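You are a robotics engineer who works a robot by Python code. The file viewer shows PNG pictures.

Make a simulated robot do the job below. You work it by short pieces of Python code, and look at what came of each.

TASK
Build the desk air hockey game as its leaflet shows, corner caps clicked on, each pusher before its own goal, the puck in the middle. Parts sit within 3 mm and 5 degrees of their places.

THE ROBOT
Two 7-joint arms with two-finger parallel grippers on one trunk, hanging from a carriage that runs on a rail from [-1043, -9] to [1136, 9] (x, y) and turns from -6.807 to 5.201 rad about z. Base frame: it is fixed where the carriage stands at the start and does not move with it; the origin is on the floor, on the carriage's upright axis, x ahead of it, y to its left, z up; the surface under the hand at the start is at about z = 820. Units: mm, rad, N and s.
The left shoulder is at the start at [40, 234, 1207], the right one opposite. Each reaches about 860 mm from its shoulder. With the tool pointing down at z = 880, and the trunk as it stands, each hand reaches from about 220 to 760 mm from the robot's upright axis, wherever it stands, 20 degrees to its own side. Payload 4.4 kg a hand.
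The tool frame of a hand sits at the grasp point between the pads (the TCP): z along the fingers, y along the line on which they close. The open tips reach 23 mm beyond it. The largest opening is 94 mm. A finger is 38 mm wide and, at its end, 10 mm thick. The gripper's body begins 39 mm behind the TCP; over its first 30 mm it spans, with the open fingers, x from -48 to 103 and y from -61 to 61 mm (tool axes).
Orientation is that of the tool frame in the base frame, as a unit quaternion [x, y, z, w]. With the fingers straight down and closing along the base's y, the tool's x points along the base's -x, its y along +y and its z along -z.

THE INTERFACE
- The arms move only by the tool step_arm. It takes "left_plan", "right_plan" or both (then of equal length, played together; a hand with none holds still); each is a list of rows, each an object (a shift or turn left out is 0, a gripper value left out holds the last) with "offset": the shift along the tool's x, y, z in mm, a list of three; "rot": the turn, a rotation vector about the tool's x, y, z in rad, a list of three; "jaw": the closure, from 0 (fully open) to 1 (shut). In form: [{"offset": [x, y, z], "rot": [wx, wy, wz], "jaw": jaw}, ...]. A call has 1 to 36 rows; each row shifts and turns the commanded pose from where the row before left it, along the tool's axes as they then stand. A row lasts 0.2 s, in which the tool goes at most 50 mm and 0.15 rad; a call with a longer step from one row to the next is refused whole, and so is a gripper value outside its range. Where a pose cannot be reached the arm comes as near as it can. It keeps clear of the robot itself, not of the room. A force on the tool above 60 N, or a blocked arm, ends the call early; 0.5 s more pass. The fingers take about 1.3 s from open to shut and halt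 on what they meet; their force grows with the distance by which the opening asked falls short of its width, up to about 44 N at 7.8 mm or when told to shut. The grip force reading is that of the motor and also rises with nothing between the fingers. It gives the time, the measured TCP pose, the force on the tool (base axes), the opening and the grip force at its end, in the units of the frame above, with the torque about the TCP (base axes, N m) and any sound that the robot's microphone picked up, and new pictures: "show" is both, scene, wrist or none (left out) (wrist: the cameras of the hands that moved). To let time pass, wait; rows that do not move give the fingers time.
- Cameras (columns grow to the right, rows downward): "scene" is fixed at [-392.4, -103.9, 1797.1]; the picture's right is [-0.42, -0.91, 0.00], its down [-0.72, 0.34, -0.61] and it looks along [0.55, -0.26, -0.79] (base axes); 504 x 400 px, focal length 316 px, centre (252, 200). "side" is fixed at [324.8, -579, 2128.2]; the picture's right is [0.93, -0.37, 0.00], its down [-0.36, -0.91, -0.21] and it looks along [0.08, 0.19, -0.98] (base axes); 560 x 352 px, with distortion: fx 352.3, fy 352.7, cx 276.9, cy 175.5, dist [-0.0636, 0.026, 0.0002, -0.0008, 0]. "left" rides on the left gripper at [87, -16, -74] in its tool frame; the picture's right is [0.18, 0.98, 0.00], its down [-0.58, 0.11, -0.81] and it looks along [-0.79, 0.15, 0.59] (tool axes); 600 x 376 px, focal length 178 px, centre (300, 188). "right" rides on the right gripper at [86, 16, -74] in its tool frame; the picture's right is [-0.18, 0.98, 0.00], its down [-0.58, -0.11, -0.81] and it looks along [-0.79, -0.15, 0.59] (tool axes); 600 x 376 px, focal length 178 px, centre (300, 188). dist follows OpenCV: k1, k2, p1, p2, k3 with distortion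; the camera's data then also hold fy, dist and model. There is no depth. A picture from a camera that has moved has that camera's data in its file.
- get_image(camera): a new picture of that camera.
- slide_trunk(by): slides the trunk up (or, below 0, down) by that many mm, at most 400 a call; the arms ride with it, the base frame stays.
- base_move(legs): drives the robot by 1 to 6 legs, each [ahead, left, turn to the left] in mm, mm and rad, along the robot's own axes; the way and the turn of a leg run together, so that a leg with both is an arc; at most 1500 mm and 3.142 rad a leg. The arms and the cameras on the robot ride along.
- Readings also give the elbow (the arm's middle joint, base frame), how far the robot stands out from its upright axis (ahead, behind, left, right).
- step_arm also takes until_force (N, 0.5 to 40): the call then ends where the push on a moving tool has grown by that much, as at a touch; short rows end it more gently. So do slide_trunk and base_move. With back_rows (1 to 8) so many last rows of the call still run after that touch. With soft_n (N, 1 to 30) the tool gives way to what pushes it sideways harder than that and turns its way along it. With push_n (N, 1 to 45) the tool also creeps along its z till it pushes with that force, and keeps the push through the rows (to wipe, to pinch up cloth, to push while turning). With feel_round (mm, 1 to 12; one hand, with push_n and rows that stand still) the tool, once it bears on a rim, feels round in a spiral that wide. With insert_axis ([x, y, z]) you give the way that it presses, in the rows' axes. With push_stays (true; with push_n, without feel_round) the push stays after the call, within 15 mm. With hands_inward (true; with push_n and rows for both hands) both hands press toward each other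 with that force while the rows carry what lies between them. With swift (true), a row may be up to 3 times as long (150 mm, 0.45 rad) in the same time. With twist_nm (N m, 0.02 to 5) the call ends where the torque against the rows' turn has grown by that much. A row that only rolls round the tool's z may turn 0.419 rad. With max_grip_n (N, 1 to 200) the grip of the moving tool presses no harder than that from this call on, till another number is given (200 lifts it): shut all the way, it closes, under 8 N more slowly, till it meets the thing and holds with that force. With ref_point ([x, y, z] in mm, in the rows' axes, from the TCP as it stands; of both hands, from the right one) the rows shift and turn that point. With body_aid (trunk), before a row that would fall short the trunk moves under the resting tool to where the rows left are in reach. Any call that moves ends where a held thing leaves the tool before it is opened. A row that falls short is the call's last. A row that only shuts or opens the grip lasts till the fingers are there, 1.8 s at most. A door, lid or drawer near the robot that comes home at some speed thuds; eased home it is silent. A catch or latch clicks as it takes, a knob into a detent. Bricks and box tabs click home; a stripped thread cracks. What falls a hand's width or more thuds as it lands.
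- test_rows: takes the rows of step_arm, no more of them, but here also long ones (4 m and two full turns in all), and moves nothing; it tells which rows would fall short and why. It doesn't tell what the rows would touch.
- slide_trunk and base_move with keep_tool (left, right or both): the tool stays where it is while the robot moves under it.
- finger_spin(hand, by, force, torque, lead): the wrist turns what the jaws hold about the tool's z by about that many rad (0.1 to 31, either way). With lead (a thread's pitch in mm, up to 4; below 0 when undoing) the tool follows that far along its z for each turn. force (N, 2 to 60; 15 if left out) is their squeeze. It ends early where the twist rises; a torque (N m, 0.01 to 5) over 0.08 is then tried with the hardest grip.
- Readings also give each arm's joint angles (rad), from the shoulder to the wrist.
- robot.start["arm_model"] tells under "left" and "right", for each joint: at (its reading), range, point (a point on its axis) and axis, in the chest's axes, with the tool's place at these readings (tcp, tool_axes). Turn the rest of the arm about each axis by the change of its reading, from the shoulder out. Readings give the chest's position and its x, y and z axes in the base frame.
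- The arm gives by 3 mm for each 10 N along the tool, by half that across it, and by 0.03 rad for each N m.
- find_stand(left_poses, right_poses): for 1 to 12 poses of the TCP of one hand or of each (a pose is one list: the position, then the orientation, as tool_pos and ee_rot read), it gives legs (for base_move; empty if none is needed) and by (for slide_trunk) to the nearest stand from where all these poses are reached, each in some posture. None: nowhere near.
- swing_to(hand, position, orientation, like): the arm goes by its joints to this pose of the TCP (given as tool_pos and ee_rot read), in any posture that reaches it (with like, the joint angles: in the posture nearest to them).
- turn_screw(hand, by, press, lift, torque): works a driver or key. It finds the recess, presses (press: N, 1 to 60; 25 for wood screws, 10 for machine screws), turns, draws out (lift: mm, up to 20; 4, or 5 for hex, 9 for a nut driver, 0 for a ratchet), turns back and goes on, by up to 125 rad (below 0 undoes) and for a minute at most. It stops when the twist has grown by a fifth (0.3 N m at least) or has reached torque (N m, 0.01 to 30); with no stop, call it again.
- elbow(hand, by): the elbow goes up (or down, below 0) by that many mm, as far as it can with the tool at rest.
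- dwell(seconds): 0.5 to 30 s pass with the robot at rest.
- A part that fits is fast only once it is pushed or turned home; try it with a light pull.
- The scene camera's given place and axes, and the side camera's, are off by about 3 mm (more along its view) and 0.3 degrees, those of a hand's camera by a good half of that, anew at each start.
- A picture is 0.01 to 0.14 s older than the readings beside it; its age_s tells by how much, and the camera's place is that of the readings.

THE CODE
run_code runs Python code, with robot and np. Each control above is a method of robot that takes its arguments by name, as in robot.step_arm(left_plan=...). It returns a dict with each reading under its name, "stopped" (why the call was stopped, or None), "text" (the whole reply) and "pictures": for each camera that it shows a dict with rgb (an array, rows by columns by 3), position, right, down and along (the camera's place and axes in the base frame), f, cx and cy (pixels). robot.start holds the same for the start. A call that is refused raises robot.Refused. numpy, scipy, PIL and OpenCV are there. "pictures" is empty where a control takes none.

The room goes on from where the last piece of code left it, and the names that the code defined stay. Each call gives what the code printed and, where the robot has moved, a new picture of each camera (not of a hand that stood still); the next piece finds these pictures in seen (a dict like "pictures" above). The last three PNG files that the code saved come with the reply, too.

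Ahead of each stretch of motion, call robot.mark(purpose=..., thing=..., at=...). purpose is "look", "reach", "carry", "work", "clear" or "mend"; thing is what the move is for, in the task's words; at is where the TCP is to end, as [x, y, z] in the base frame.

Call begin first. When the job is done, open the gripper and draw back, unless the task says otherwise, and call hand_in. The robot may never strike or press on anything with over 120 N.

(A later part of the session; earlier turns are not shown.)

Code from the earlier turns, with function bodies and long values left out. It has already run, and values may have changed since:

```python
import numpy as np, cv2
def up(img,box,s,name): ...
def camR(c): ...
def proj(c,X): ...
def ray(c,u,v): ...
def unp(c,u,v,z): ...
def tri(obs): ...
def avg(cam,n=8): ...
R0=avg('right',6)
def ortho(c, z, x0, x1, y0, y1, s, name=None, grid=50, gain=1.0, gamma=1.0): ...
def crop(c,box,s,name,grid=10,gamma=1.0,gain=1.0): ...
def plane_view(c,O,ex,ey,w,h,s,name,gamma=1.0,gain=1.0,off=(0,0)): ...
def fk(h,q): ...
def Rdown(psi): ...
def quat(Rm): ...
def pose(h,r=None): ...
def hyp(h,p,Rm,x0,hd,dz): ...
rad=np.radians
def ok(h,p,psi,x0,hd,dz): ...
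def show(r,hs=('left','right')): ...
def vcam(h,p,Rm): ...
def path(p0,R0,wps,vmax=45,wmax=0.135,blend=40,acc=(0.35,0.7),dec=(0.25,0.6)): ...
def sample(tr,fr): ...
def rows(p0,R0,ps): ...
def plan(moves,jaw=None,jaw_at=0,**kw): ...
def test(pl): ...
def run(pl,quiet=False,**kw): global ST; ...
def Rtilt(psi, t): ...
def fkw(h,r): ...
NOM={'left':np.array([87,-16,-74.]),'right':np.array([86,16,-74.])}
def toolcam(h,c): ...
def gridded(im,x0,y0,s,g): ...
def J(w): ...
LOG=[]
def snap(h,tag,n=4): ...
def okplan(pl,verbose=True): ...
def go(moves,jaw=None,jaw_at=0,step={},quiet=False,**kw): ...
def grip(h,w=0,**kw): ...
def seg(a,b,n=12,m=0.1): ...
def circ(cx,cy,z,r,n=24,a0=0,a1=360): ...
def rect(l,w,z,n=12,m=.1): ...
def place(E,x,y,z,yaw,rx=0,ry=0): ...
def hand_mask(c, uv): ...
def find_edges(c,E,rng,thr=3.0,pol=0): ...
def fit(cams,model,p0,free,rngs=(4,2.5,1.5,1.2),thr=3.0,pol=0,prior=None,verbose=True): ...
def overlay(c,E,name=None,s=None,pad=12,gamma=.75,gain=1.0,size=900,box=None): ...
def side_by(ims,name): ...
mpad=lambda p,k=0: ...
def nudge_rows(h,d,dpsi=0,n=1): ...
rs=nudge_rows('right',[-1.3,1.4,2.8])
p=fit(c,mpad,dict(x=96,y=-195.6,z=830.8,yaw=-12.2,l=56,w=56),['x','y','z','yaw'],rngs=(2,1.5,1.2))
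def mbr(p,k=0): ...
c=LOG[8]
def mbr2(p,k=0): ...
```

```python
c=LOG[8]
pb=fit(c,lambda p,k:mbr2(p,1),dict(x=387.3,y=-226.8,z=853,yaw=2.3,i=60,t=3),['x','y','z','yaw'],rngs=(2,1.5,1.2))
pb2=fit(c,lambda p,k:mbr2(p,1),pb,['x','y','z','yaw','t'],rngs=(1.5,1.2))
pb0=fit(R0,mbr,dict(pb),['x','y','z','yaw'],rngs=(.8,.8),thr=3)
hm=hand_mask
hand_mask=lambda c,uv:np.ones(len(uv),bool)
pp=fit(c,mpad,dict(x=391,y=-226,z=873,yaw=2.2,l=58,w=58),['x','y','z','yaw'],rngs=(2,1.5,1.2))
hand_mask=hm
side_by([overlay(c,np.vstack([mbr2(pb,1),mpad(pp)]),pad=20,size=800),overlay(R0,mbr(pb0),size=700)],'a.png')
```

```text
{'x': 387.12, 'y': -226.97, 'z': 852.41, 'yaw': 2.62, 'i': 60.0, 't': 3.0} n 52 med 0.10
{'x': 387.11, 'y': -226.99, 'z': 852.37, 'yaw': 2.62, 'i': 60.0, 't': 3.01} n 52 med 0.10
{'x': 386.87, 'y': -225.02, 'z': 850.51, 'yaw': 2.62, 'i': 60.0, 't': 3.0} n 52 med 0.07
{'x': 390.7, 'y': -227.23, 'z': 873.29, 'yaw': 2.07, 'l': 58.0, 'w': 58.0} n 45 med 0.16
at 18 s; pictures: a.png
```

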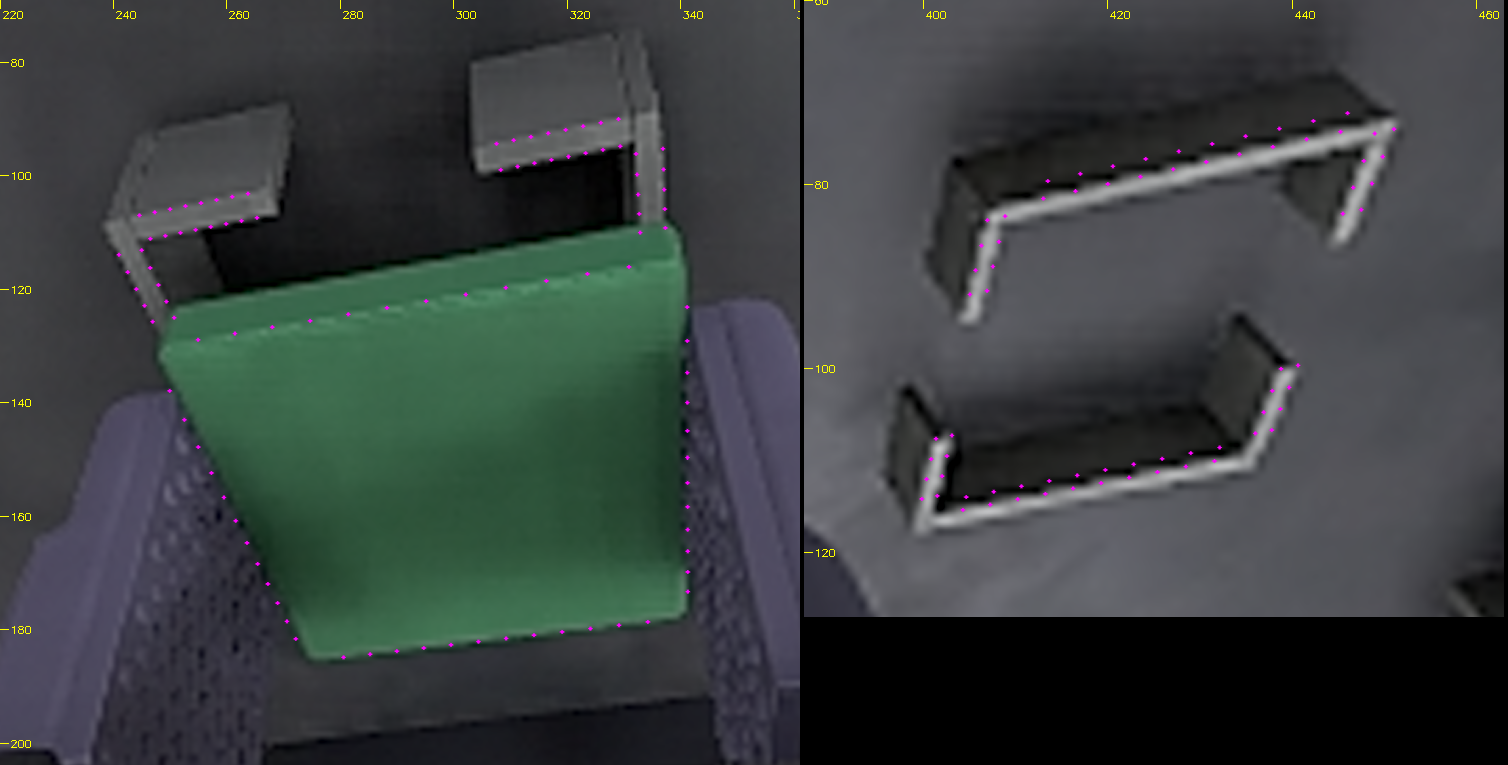

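```python
rs=nudge_rows('right',[-3.6,0.2,-9.5],0.55,2)
r=run({'right_plan':rs})
c=snap('right','pad at rim')
hand_mask=lambda c,uv:np.ones(len(uv),bool)
pp=fit(c,mpad,dict(x=387.1,y=-227,z=863.8,yaw=2.6,l=58,w=58),['x','y','z','yaw'],rngs=(2,1.5,1.2))
hand_mask=hm
def mbr3(p,k=0):
    E=[]
    for s in(1,-1):
        for a in(p['i']/2,p['i']/2+p['t']): E+=[seg([s*13,a,0],[s*30,a,0],8)]
        E+=[seg([s*33,33,0],[s*33,25,0],5),seg([s*33,33,-2],[s*33,33,-18],5)]
    return place(np.vstack(E),p['x'],p['y'],p['z'],p['yaw'])
pb=fit(c,mbr3,dict(x=387.1,y=-227,z=852.4,yaw=2.6,i=60,t=3),['x','y','z','yaw'],rngs=(2,1.5,1.2))
overlay(c,np.vstack([mbr3(pb),mpad(pp)]),'a.png',pad=20,size=1000)
```

```text
t 19.0 stopped: None
  right [387.5, -225.7, 884.4] psi -87.57 z [ 0.001 -0.001 -1.   ] F [-0.3, -0.3, -0.4] T [-0.01, 0.0, 0.03] w 57.3 g 19.4
     q [0.042, 0.223, -1.026, 2.025, 0.155, -1.848, 1.059] elbow [102.4, -77.6, 985.4]
  > right joints allow a turn about the tool's z of: [1.745, -5.411]
  chest [389.7, 3.7, 1356.0] [389.4, -0.4, -1.546]
snap 9 pad at rim cam-based tcp [ 387.4 -224.   883.5] reading [ 387.5 -225.7  884.4]
{'x': 387.2, 'y': -227.5, 'z': 863.31, 'yaw': 2.67, 'l': 58.0, 'w': 58.0} n 46 med 0.15
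{'x': 387.72, 'y': -227.61, 'z': 851.42, 'yaw': 2.65, 'i': 60.0, 't': 3.0} n 52 med 0.09
at 19 s; pictures: scene, right, side, a.png
```

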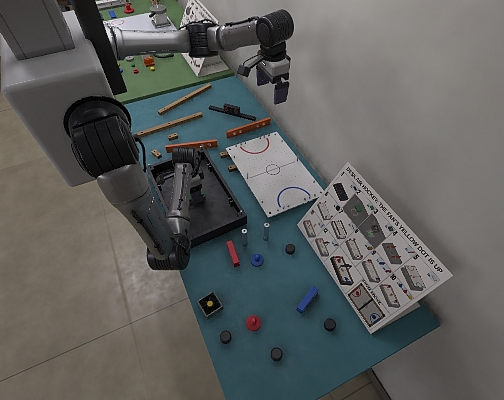

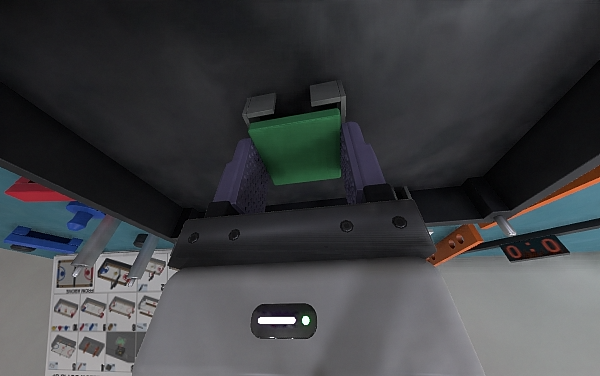

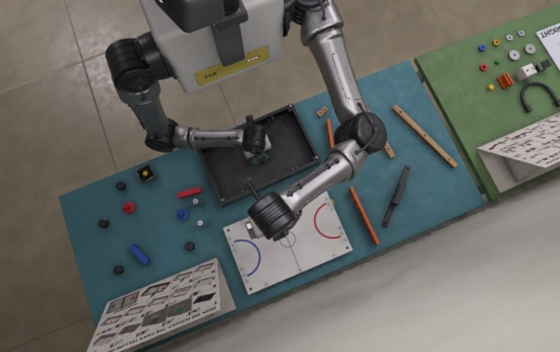

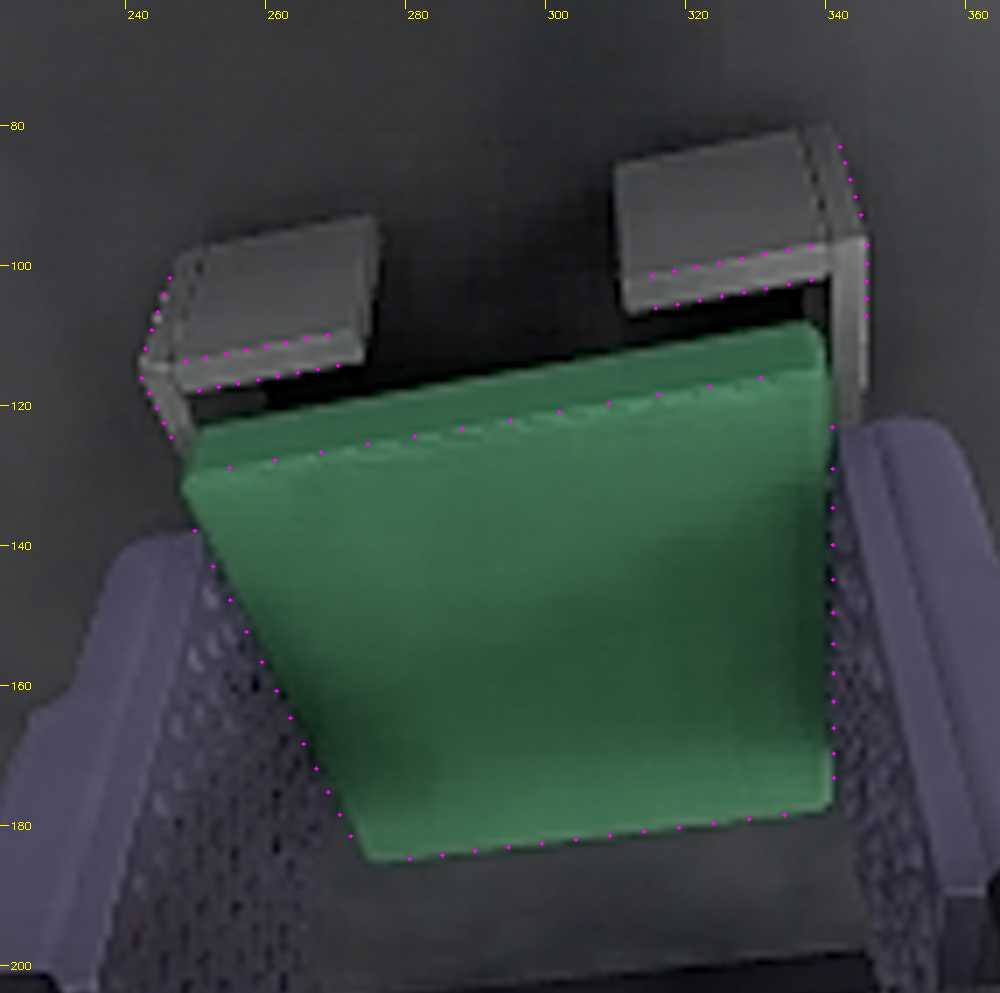

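```python
rs=nudge_rows('right',[0.4,0,-3])+nudge_rows('right',[0,0,-9],0,4)
r=run({'right_plan':rs},until_force=2.5)
c=snap('right','pad in')
hand_mask=lambda c,uv:np.ones(len(uv),bool)
z=c['position'][2]-74-20.2
pp=fit(c,mpad,dict(x=387.6,y=-227.5,z=z,yaw=2.6,l=58,w=58),['x','y','z','yaw'],rngs=(2,1.5,1.2))
hand_mask=hm
pb=fit(c,mbr3,dict(x=387.5,y=-227.4,z=852,yaw=2.6,i=60,t=3),['x','y','z','yaw'],rngs=(2,1.5,1.2))
overlay(c,np.vstack([mbr3(pb),mpad(pp)]),'a.png',pad=20,size=1000)
```

```text
t 20.0 stopped: stopped in row 2 (right hand): the force on the tool changed by as much as was asked; the commanded pose now lies on the row's line, as far along as the tool got
  right [386.5, -225.4, 882.1] psi -87.57 z [ 0.001 -0.001 -1.   ] F [0.2, -0.2, 0.4] T [-0.02, 0.0, 0.02] w 57.3 g 19.2
     q [0.04, 0.223, -1.026, 2.019, 0.155, -1.843, 1.058] elbow [102.8, -75.8, 986.9]
  > right joints allow a turn about the tool's z of: [1.745, -5.411]
  > stopped in row 2 (right hand): the force on the tool changed by as much as was asked; the commanded pose now lies on the row's line, as far along as the tool got
  chest [389.7, 3.7, 1356.0] [389.4, -0.4, -1.546]
snap 10 pad in cam-based tcp [ 388.1 -223.9  881.5] reading [ 386.5 -225.4  882.1]
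{'x': 387.75, 'y': -227.36, 'z': 861.28, 'yaw': 2.56, 'l': 58.0, 'w': 58.0} n 45 med 0.14
{'x': 388.29, 'y': -227.41, 'z': 850.83, 'yaw': 2.61, 'i': 60.0, 't': 3.0} n 52 med 0.12
at 20 s; pictures: scene, side, a.png
```

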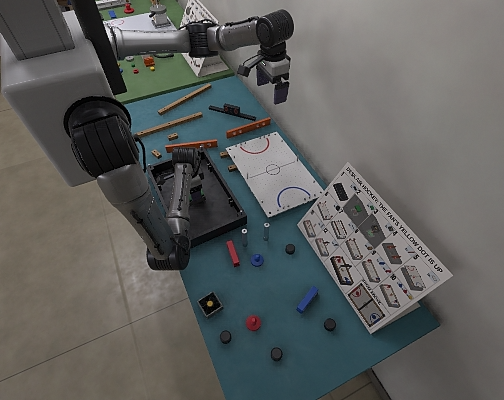

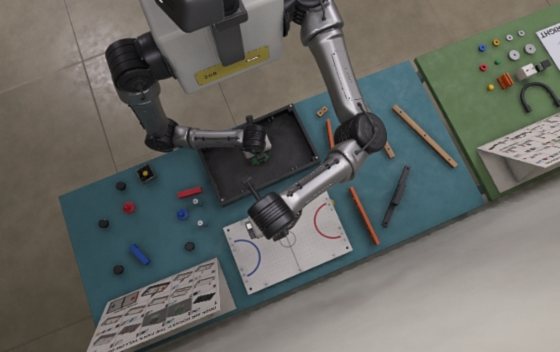

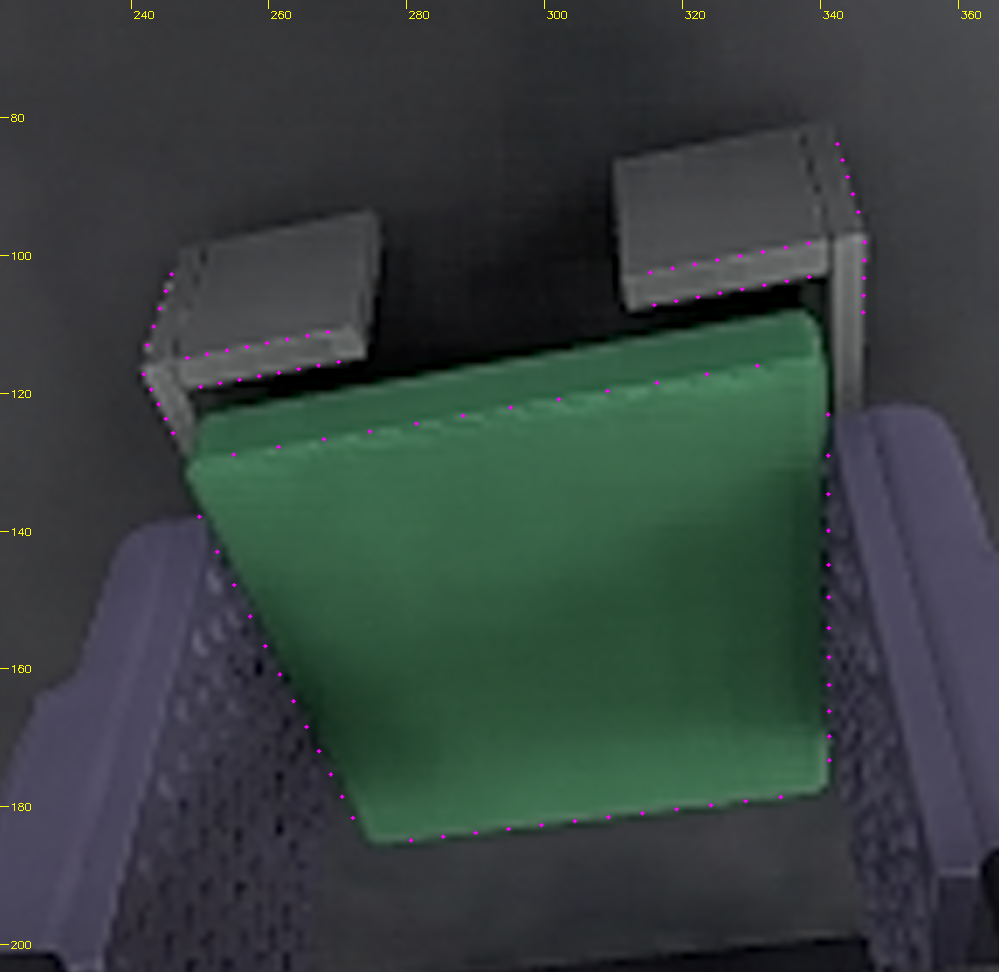

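```python
def mpad2(p,k=0):
    E=np.vstack([rect(p['l'],p['w'],0),seg([-p['l']/2,p['w']/2,-p['h']],[p['l']/2,p['w']/2,-p['h']],12)])
    return place(E,p['x'],p['y'],p['z'],p['yaw'])
p=fit([LOG[5],LOG[6]],mpad2,dict(x=96.5,y=-195.5,z=830.8,yaw=-12,l=56,w=56,h=8),['x','y','z','yaw','l','w','h'],rngs=(2,1.5,1.2))
for l in(56,57.3):
    p6=fit([LOG[6]],mpad2,dict(p,l=l),['x','y','z','yaw','w','h'],rngs=(2,1.5,1.2))
hand_mask=lambda c,uv:np.ones(len(uv),bool)
for l in(56,57.3):
    pp=fit(LOG[10],mpad2,dict(x=387.7,y=-227.4,z=861.3,yaw=2.6,l=58,w=58,h=8),['x','y','z','yaw','w','h'],rngs=(2,1.5),verbose=False)
    cz=LOG[10]['position'];k=l/58
    pp.update(x=cz[0]+(pp['x']-cz[0])*k,y=cz[1]+(pp['y']-cz[1])*k,z=cz[2]+(pp['z']-cz[2])*k,l=l,w=pp['w']*k,h=pp['h']*k)
    pp=fit(LOG[10],mpad2,pp,['x','y','z','yaw','w','h'],rngs=(1.5,1.2))
hand_mask=hm
side_by([overlay(LOG[6],mpad2(p6),size=750),overlay(LOG[10],mpad2(pp),size=750)],'a.png')
side_by([crop(LOG[10],(235,100,275,140),18,None,gamma=.6),crop(LOG[10],(315,90,355,130),18,None,gamma=.6)],'b.png')
```

```text
{'x': 97.02, 'y': -194.2, 'z': 832.83, 'yaw': -11.97, 'l': 54.51, 'w': 55.62, 'h': 6.9} n 120 med 0.22
{'x': 95.95, 'y': -196.2, 'z': 830.51, 'yaw': -12.11, 'l': 56.0, 'w': 57.08, 'h': 7.07} n 60 med 0.20
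{'x': 95.12, 'y': -198.07, 'z': 828.43, 'yaw': -12.09, 'l': 57.3, 'w': 58.43, 'h': 7.35} n 60 med 0.18
{'x': 388.2, 'y': -224.52, 'z': 864.28, 'yaw': 2.56, 'l': 56.0, 'w': 56.27, 'h': 6.81} n 57 med 0.11
{'x': 387.92, 'y': -226.55, 'z': 862.17, 'yaw': 2.56, 'l': 57.3, 'w': 57.58, 'h': 6.97} n 57 med 0.11
at 20 s; pictures: a.png, b.png
```

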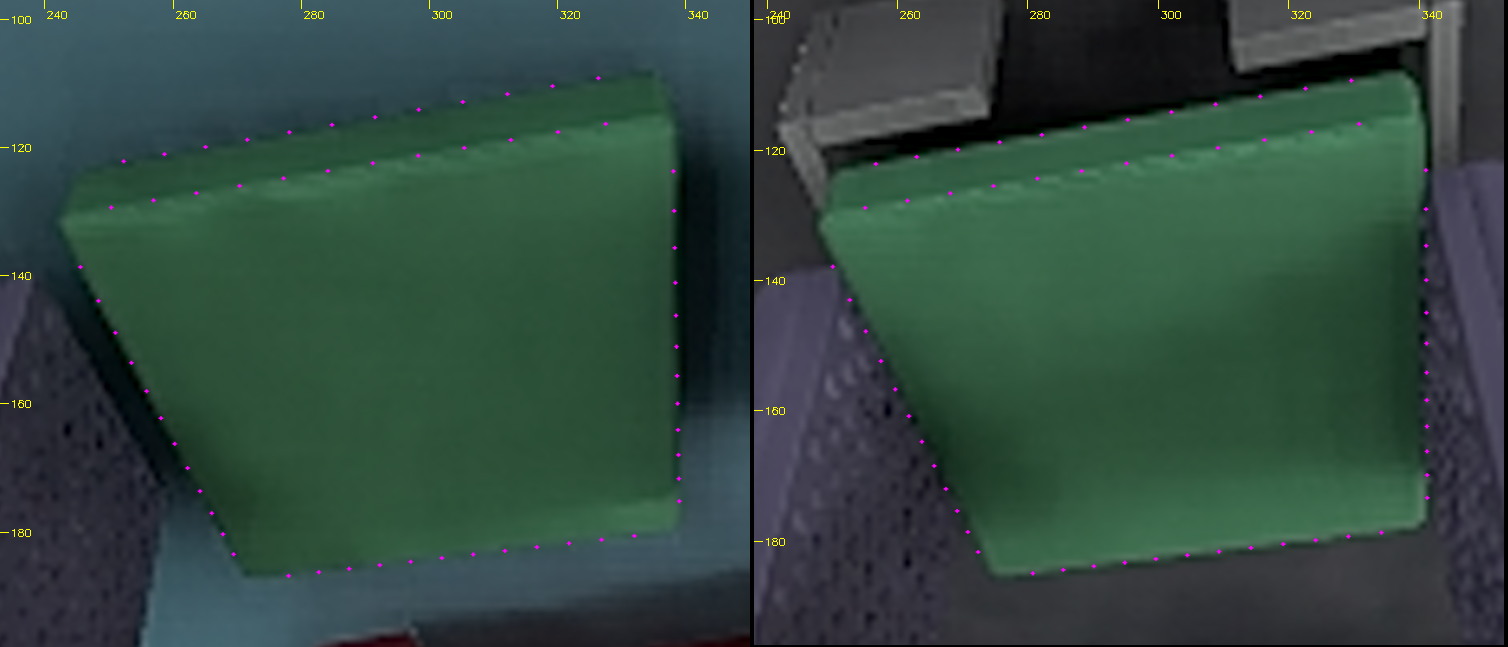

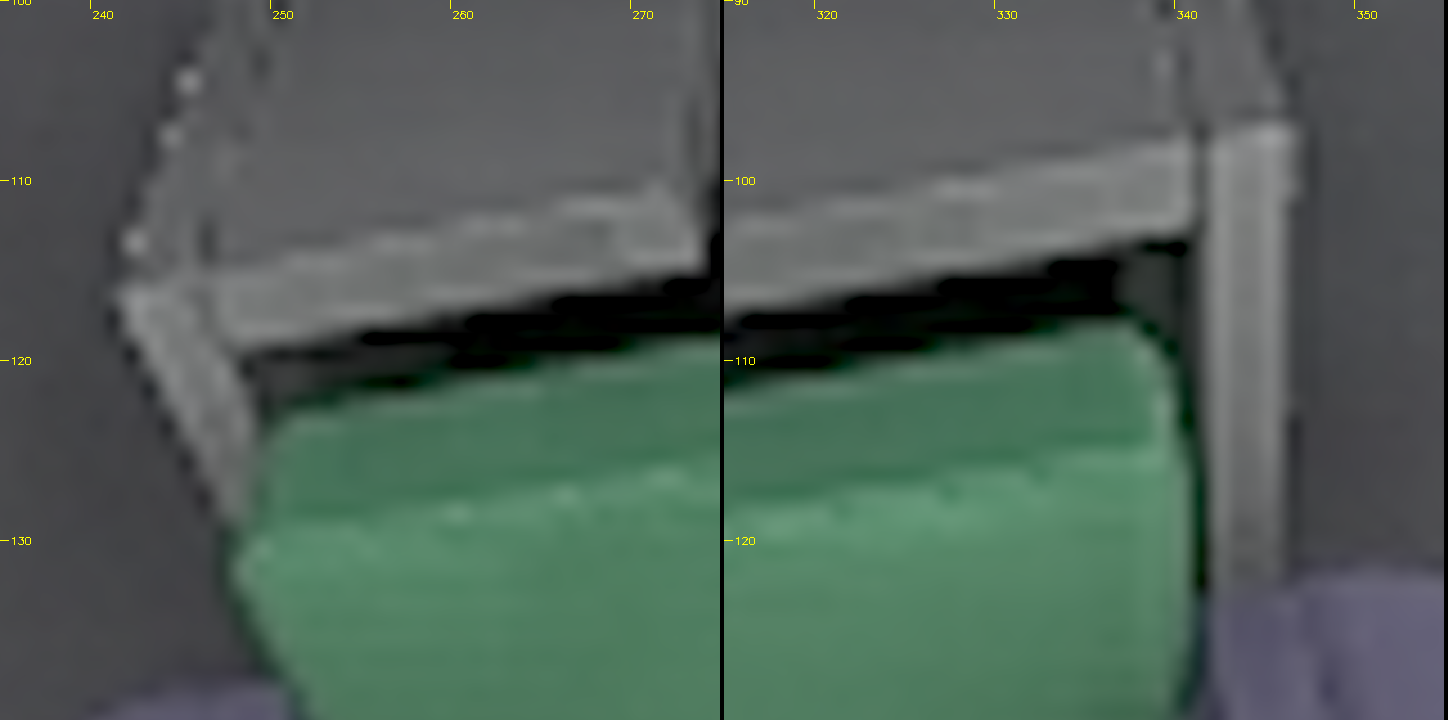

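```python
rs=nudge_rows('right',[0.3,0,-1])+nudge_rows('right',[0,0,-9],0,6)
r=run({'right_plan':rs},until_force=4)
c=snap('right','pad in')
pb=fit(c,mbr3,dict(x=387.5,y=-227.4,z=852,yaw=2.6,i=60,t=3),['x','y','z','yaw'],rngs=(2,1.5,1.2))
crop(c,(225,80,365,200),7,'a.png',gamma=.7)
```

```text
t 21.1 stopped: stopped in row 3 (right hand): the force on the tool changed by as much as was asked; the commanded pose now lies on the row's line, as far along as the tool got
  right [386.8, -225.7, 882.1] psi -87.57 z [ 0.001 -0.001 -1.   ] F [-0.3, 0.7, -0.5] T [0.01, -0.01, 0.02] w 57.3 g 18.9
     q [0.04, 0.222, -1.025, 2.019, 0.155, -1.843, 1.058] elbow [103.2, -72.7, 987.4]
  > right joints allow a turn about the tool's z of: [1.745, -5.411]
  > stopped in row 3 (right hand): the force on the tool changed by as much as was asked; the commanded pose now lies on the row's line, as far along as the tool got
  chest [389.7, 3.6, 1355.9] [389.4, -0.4, -1.546]
snap 11 pad in cam-based tcp [ 388.4 -224.2  881.5] reading [ 386.8 -225.7  882.1]
{'x': 388.46, 'y': -227.43, 'z': 850.93, 'yaw': 2.69, 'i': 60.0, 't': 3.0} n 52 med 0.09
at 21 s; pictures: scene, side, a.png
```

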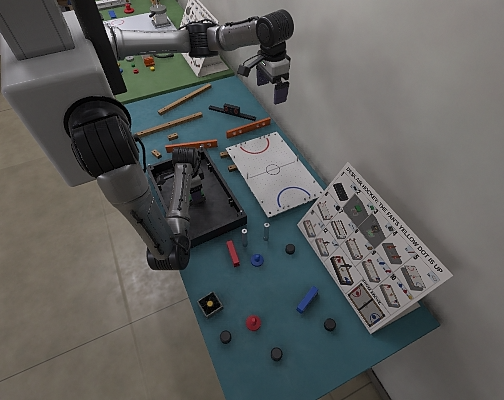

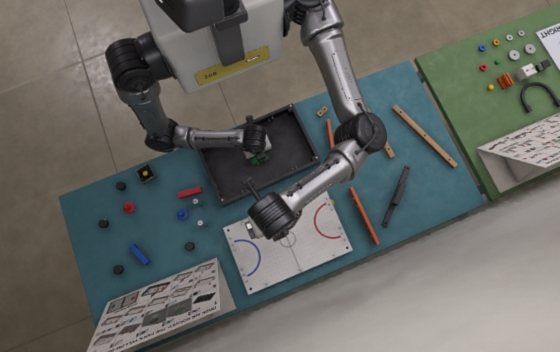

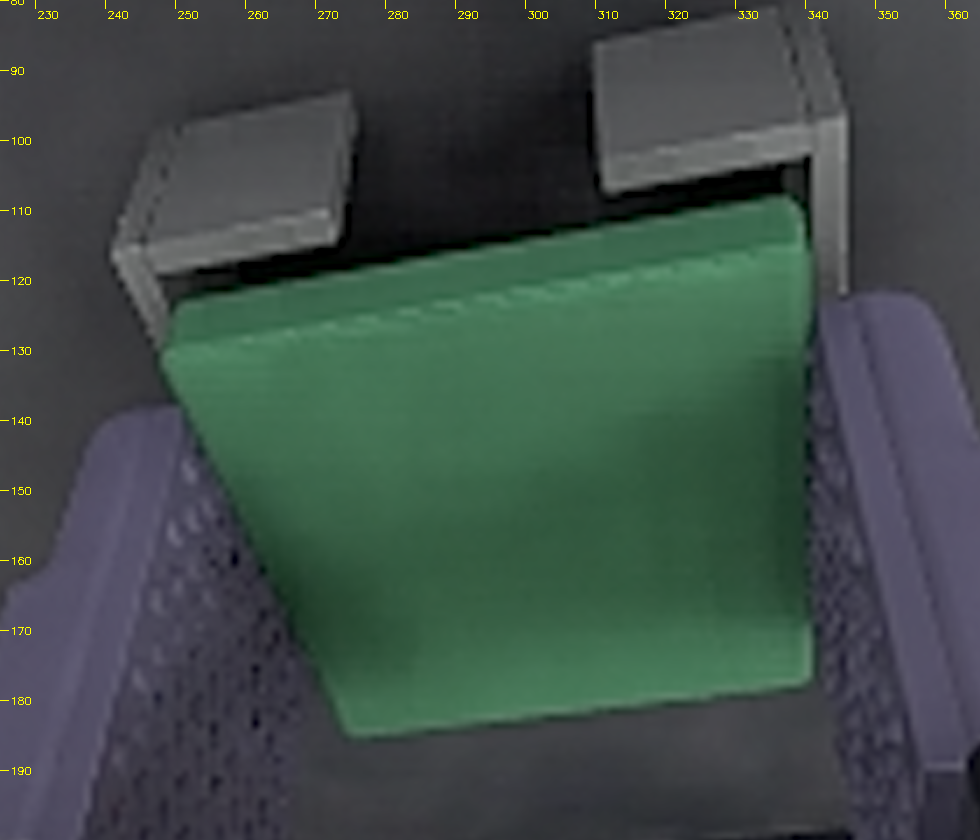

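```python
rs=nudge_rows('right',[0.1,1.3,0.3])+[{}]+nudge_rows('right',[0,0,-9],0,5)
r=run({'right_plan':rs},until_force=4)
c=snap('right','pad in')
crop(c,(225,80,365,200),7,'a.png',gamma=.7)
```

```text
t 23.1 stopped: stopped in row 7 (right hand): the force on the tool changed by as much as was asked; the commanded pose now lies on the row's line, as far along as the tool got
  right [387.1, -224.3, 877.5] psi -87.57 z [ 0.001 -0.001 -1.   ] F [0.3, 1.4, 1.0] T [0.0, 0.01, -0.01] w 56.9 g 19.8
     q [0.037, 0.222, -1.026, 2.005, 0.15, -1.827, 1.056] elbow [102.2, -72.2, 984.2]
  > right joints allow a turn about the tool's z of: [1.745, -5.411]
  > stopped in row 7 (right hand): the force on the tool changed by as much as was asked; the commanded pose now lies on the row's line, as far along as the tool got
  chest [389.7, 3.7, 1355.9] [389.4, -0.4, -1.546]
snap 12 pad in cam-based tcp [ 387.7 -223.9  877. ] reading [ 387.1 -224.3  877.5]
at 23 s; pictures: scene, right, side, a.png
```

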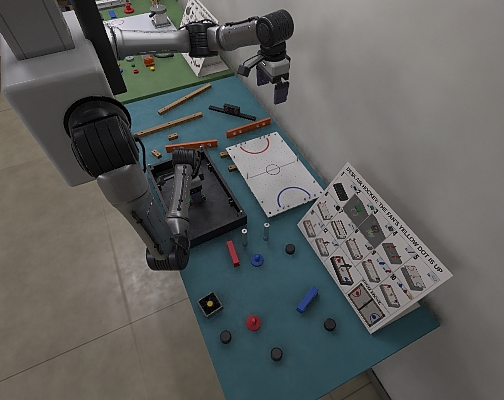

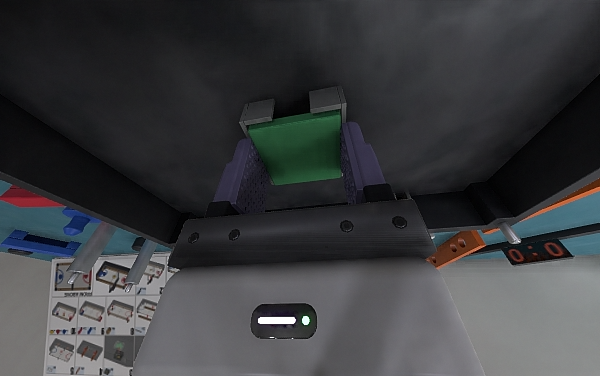

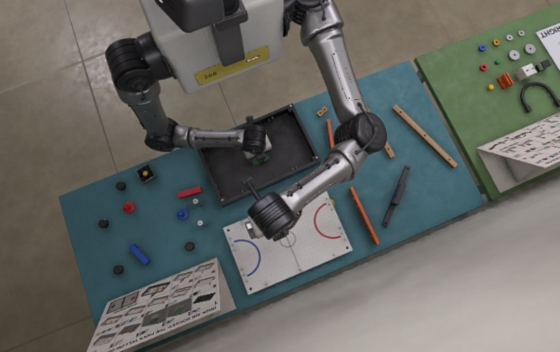

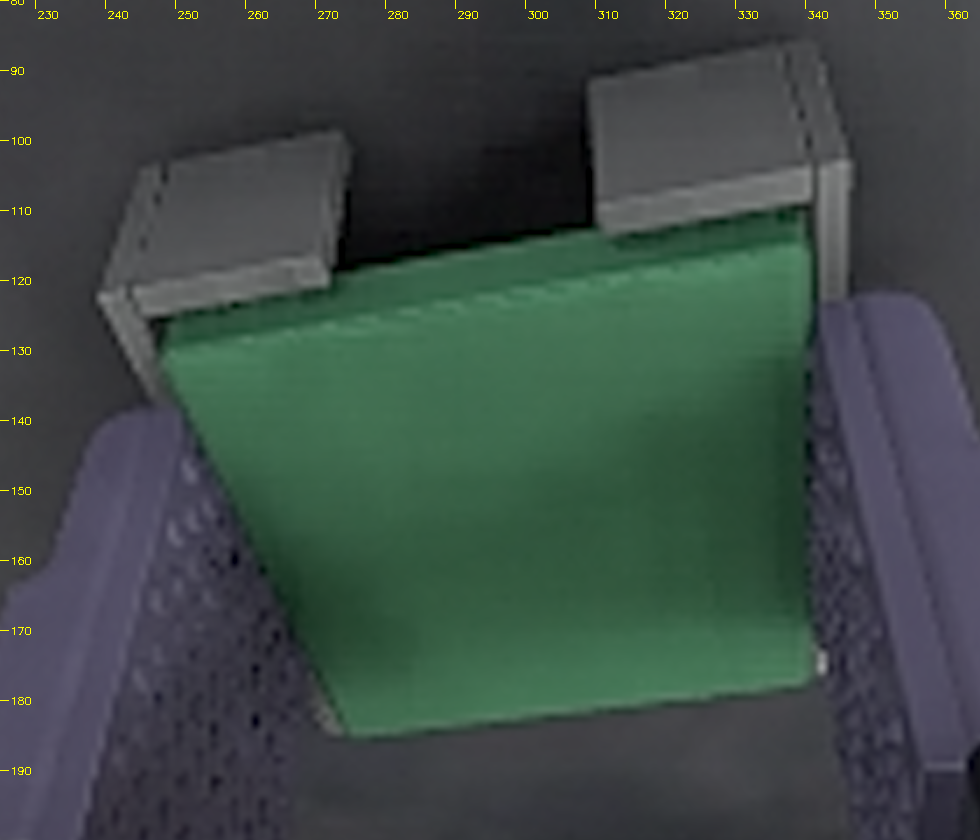

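```python
robot.mark(purpose='clear',thing='green pad',at=[387.3,-224.2,878.5])
r=run({'right_plan':nudge_rows('right',[0,0,0.8])+[{'jaw':J(76)}]})
c=snap('right','pad released')
side_by([crop(c,(225,60,375,200),5,None,gamma=.7),crop(LOG[5],(55,25,200,145),5,None,gamma=.7)],'a.png')
ortho(LOG[5],845,-90,20,-180,-70,7,'b.png',grid=10,gamma=.7)
```

```text
t 24.0 stopped: None
  right [387.6, -224.5, 877.7] psi -87.57 z [ 0.001 -0.001 -1.   ] F [0.4, -0.9, 0.0] T [0.0, 0.03, 0.0] w 76.4 g 0.0
     q [0.035, 0.222, -1.028, 2.007, 0.148, -1.831, 1.058] elbow [99.5, -72.5, 986.8]
  > right joints allow a turn about the tool's z of: [1.745, -5.411]
  chest [389.7, 3.7, 1356.0] [389.4, -0.4, -1.546]
snap 13 pad released cam-based tcp [ 388.  -223.6  878.6] reading [ 387.6 -224.5  877.7]
at 24 s; pictures: scene, right, side, a.png, b.png
```

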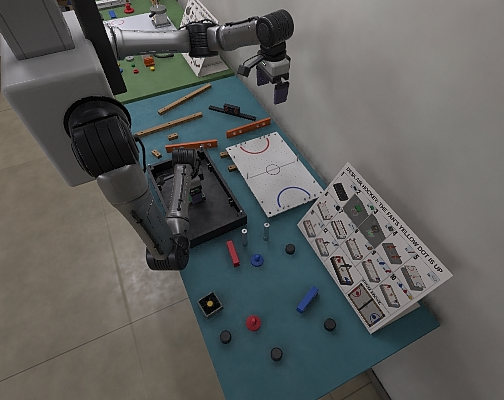

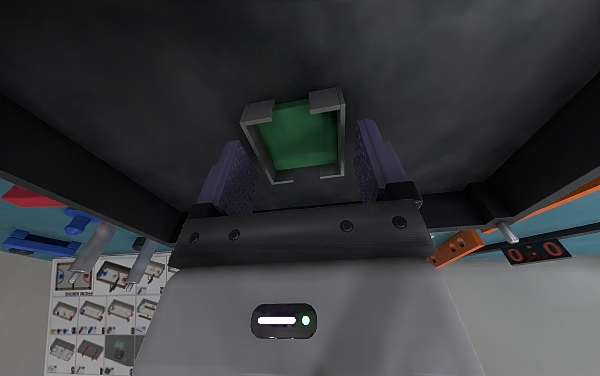

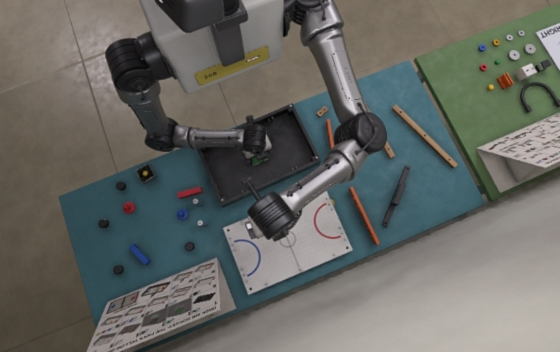

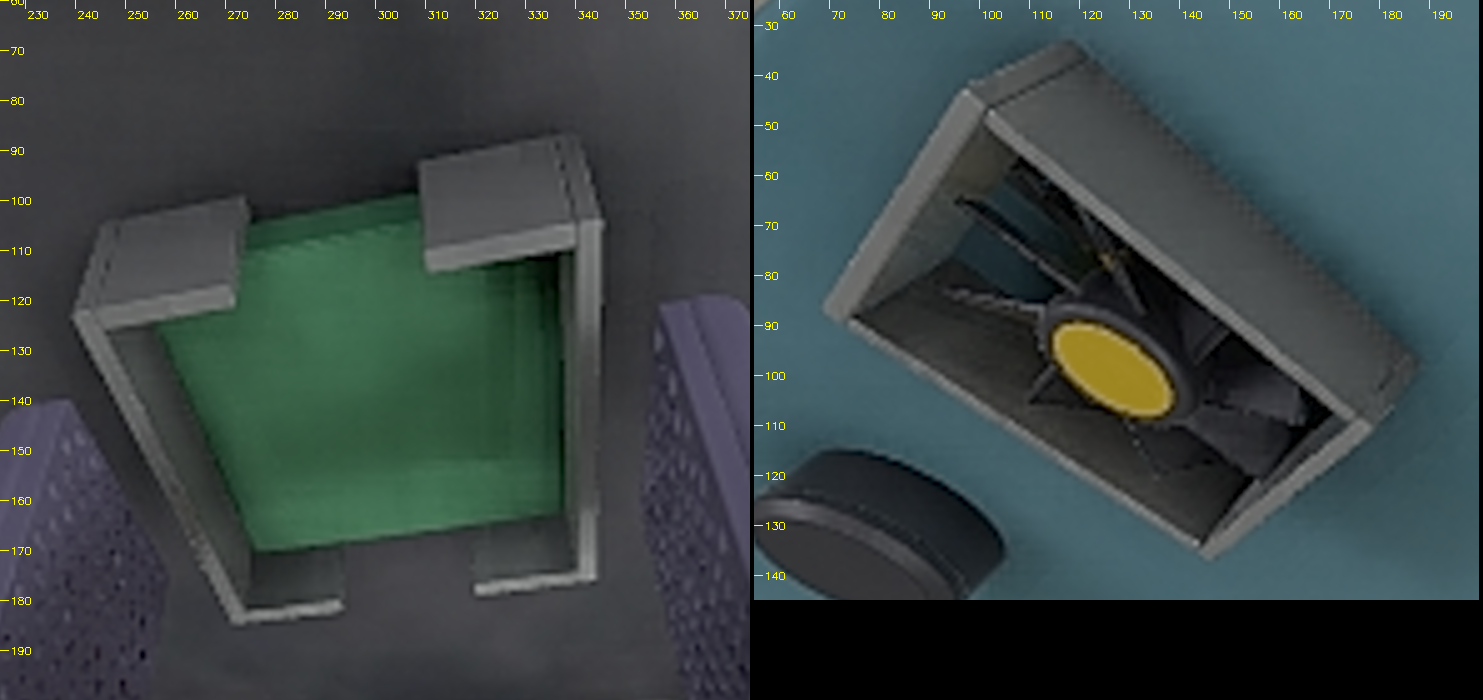

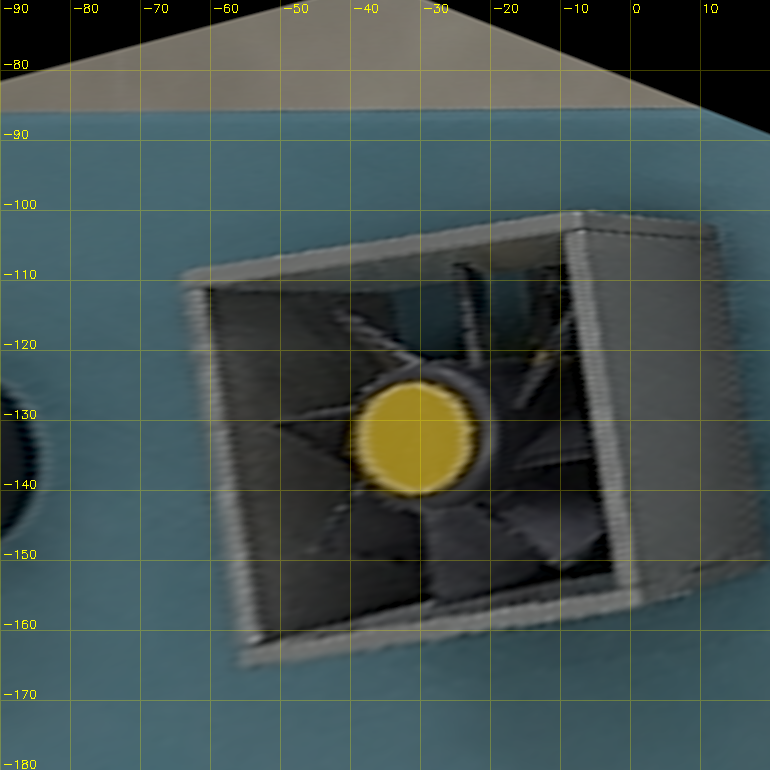

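```python
robot.mark(purpose='reach',thing='fan',at=[-31.5,-132.7,858])
r=go({'right':[([387,-224.5,922],None),([170,-200,925],Rdown(rad(-85))),([-31.5,-132.7,915],Rdown(rad(-81.5))),([-31.5,-132.7,880],None)]},blend=30)
c=snap('right','over fan')
def mfan(p,k=0):
    l=p['l'];E=[rect(l,l,0),rect(l-2*p['t'],l-2*p['t'],0),seg([-l/2,l/2,-p['h']],[l/2,l/2,-p['h']])]
    return place(np.vstack(E),p['x'],p['y'],p['z'],p['yaw'])
pf=fit([c],mfan,dict(x=-31.5,y=-132.7,z=845,yaw=8.5,l=57,t=2.5,h=25),['x','y','z','yaw','t','h'],rngs=(3,2,1.5,1.2))
overlay(c,mfan(pf),'a.png')
```

```text
t 27.0 stopped: None
  right [-30.6, -130.4, 880.4] psi -81.72 z [ 0.001  0.004 -1.   ] F [-0.5, 0.3, 0.6] T [-0.02, -0.02, -0.03] w 76.4 g 0.0
     q [-0.733, 1.461, -0.517, 2.201, 0.466, -0.771, 1.005] elbow [-213.5, -34.6, 1296.2]
  > right joints allow a turn about the tool's z of: [3.84, -4.014]
  chest [389.8, 3.7, 1356.2] [389.4, -0.5, -1.546]
snap 14 over fan cam-based tcp [ -28.9 -130.8  880.8] reading [ -30.6 -130.4  880.4]
{'x': -32.23, 'y': -134.26, 'z': 843.92, 'yaw': 8.77, 'l': 57.0, 't': 2.45, 'h': 24.88} n 108 med 0.12
at 27 s; pictures: scene, right, side, a.png
```

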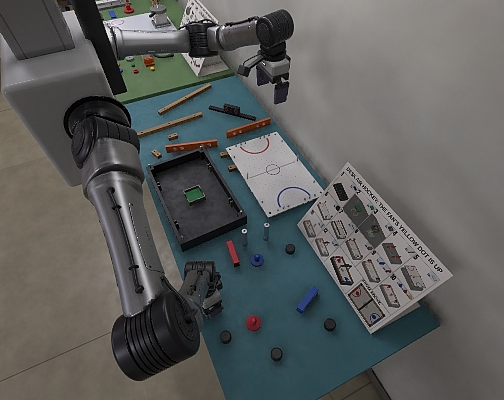

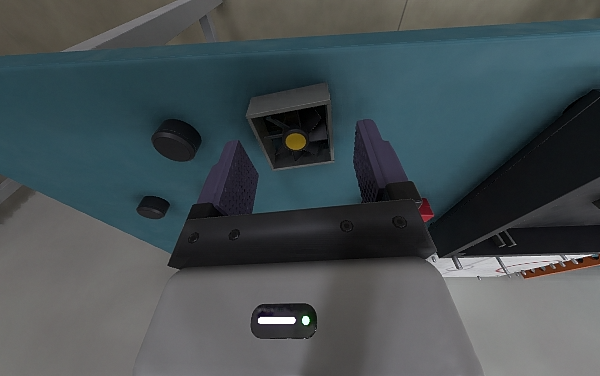

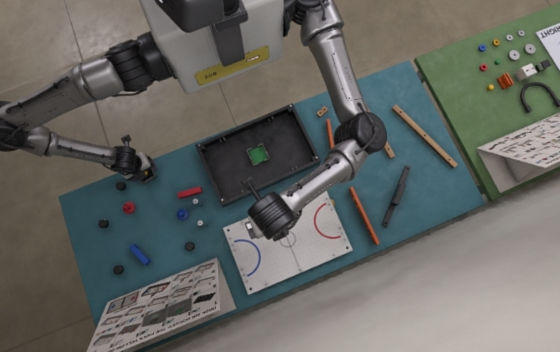

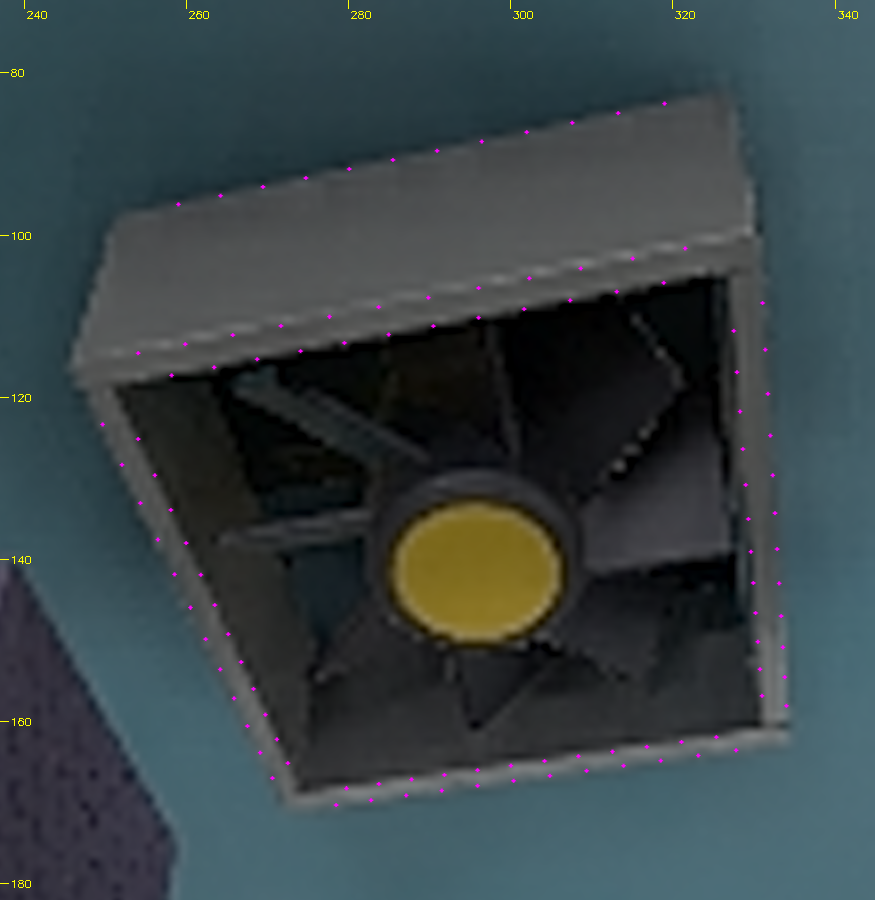

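```python
def rel(h,d,dpsi=0):
    p,Rm=pose(h);psi=np.arctan2(-Rm[1,0],-Rm[0,0]);return (p+np.array(d,float),Rdown(psi+rad(dpsi)))
pl=plan({'right':[rel('right',[-3.0,-2.2,-22],0.5)]});pl['right_plan']+=[{'jaw':1.0}]
r=run(pl,max_grip_n=22)
c=snap('right','fan held')
robot.mark(purpose='carry',thing='fan',at=[387.5,-224.5,879])
p,_=pose('right')
r=go({'right':[([p[0],p[1]-3,935],None),([170,-215,935],Rdown(rad(-85))),([387.3,-224.6,932],Rdown(rad(-87.4))),([387.3,-224.6,898],None)]},blend=25)
c=snap('right','fan over bracket')
def nomask(f,*a,**k):
    global hand_mask
    hand_mask=lambda c,uv:np.ones(len(uv),bool)
    try: return f(*a,**k)
    finally: hand_mask=hm
def mfan2(p,k=0):
    l=p['l'];E=[rect(l-2*p['t'],l-2*p['t'],0),seg([-l/2,l/2,0],[l/2,l/2,0]),seg([-l/2,-l/2,0],[l/2,-l/2,0]),seg([-l/2,l/2,-p['h']],[l/2,l/2,-p['h']]),
      seg([-l/2,l/2,0],[-l/2,l/2,-p['h']],8),seg([l/2,l/2,0],[l/2,l/2,-p['h']],8)]
    return place(np.vstack(E),p['x'],p['y'],p['z'],p['yaw'])
t=c['position']-c['tR']@NOM['right']
pf=nomask(fit,c,mfan2,dict(x=t[0],y=t[1],z=t[2]-13,yaw=2.6,l=56,t=2.4,h=24.5),['x','y','z','yaw','h'],rngs=(3,2,1.5,1.2))
def mbr3(p,k=0):
    E=[];o=p['i']/2+p['t']
    for s in(1,-1):
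        for a in(p['i']/2,o): E+=[seg([s*13,a,0],[s*28,a,0],8)]
        E+=[seg([s*o,o,0],[s*o,o-8,0],5),seg([s*o,o,-2],[s*o,o,-18],5)]
    return place(np.vstack(E),p['x'],p['y'],p['z'],p['yaw'])
pb=fit(c,mbr3,dict(x=387.8,y=-224.8,z=854,yaw=2.6,i=58,t=2.95),['x','y','z','yaw'],rngs=(2,1.5,1.2))
overlay(c,np.vstack([mfan2(pf),mbr3(pb)]),'a.png',size=1000)
```

```text
t 29.3 stopped: None
  right [-33.2, -134.6, 860.2] psi -81.24 z [ 0.003  0.003 -1.   ] F [0.3, 0.1, 0.1] T [0.01, -0.03, 0.01] w 56.9 g 19.6
     q [-0.681, 1.382, -0.532, 2.131, 0.504, -0.78, 0.897] elbow [-208.1, -17.6, 1273.4]
  > right joints allow a turn about the tool's z of: [3.84, -4.014]
  chest [389.7, 3.7, 1356.1] [389.4, -0.4, -1.546]
snap 15 fan held cam-based tcp [ -33.5 -134.2  860.5] reading [ -33.2 -134.6  860.2]
t 32.6 stopped: None
  right [389.5, -224.3, 894.8] psi -87.08 z [ 0.    -0.003 -1.   ] F [1.0, -0.1, 2.1] T [0.08, 0.01, -0.02] w 56.9 g 19.1
     q [0.038, 0.211, -1.019, 2.051, 0.148, -1.883, 1.047] elbow [105.3, -75.4, 986.2]
  > right joints allow a turn about the tool's z of: [1.745, -5.411]
  chest [389.8, 3.6, 1355.7] [389.4, -0.4, -1.546]
snap 16 fan over bracket cam-based tcp [ 388.9 -222.6  894.4] reading [ 389.5 -224.3  894.8]
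{'x': 389.21, 'y': -222.88, 'z': 879.87, 'yaw': 2.59, 'l': 56.0, 't': 2.4, 'h': 29.21} n 71 med 0.24
{'x': 388.47, 'y': -224.14, 'z': 854.96, 'yaw': 3.23, 'i': 58.0, 't': 2.95} n 23 med 0.13
at 33 s; pictures: scene, right, side, a.png
```

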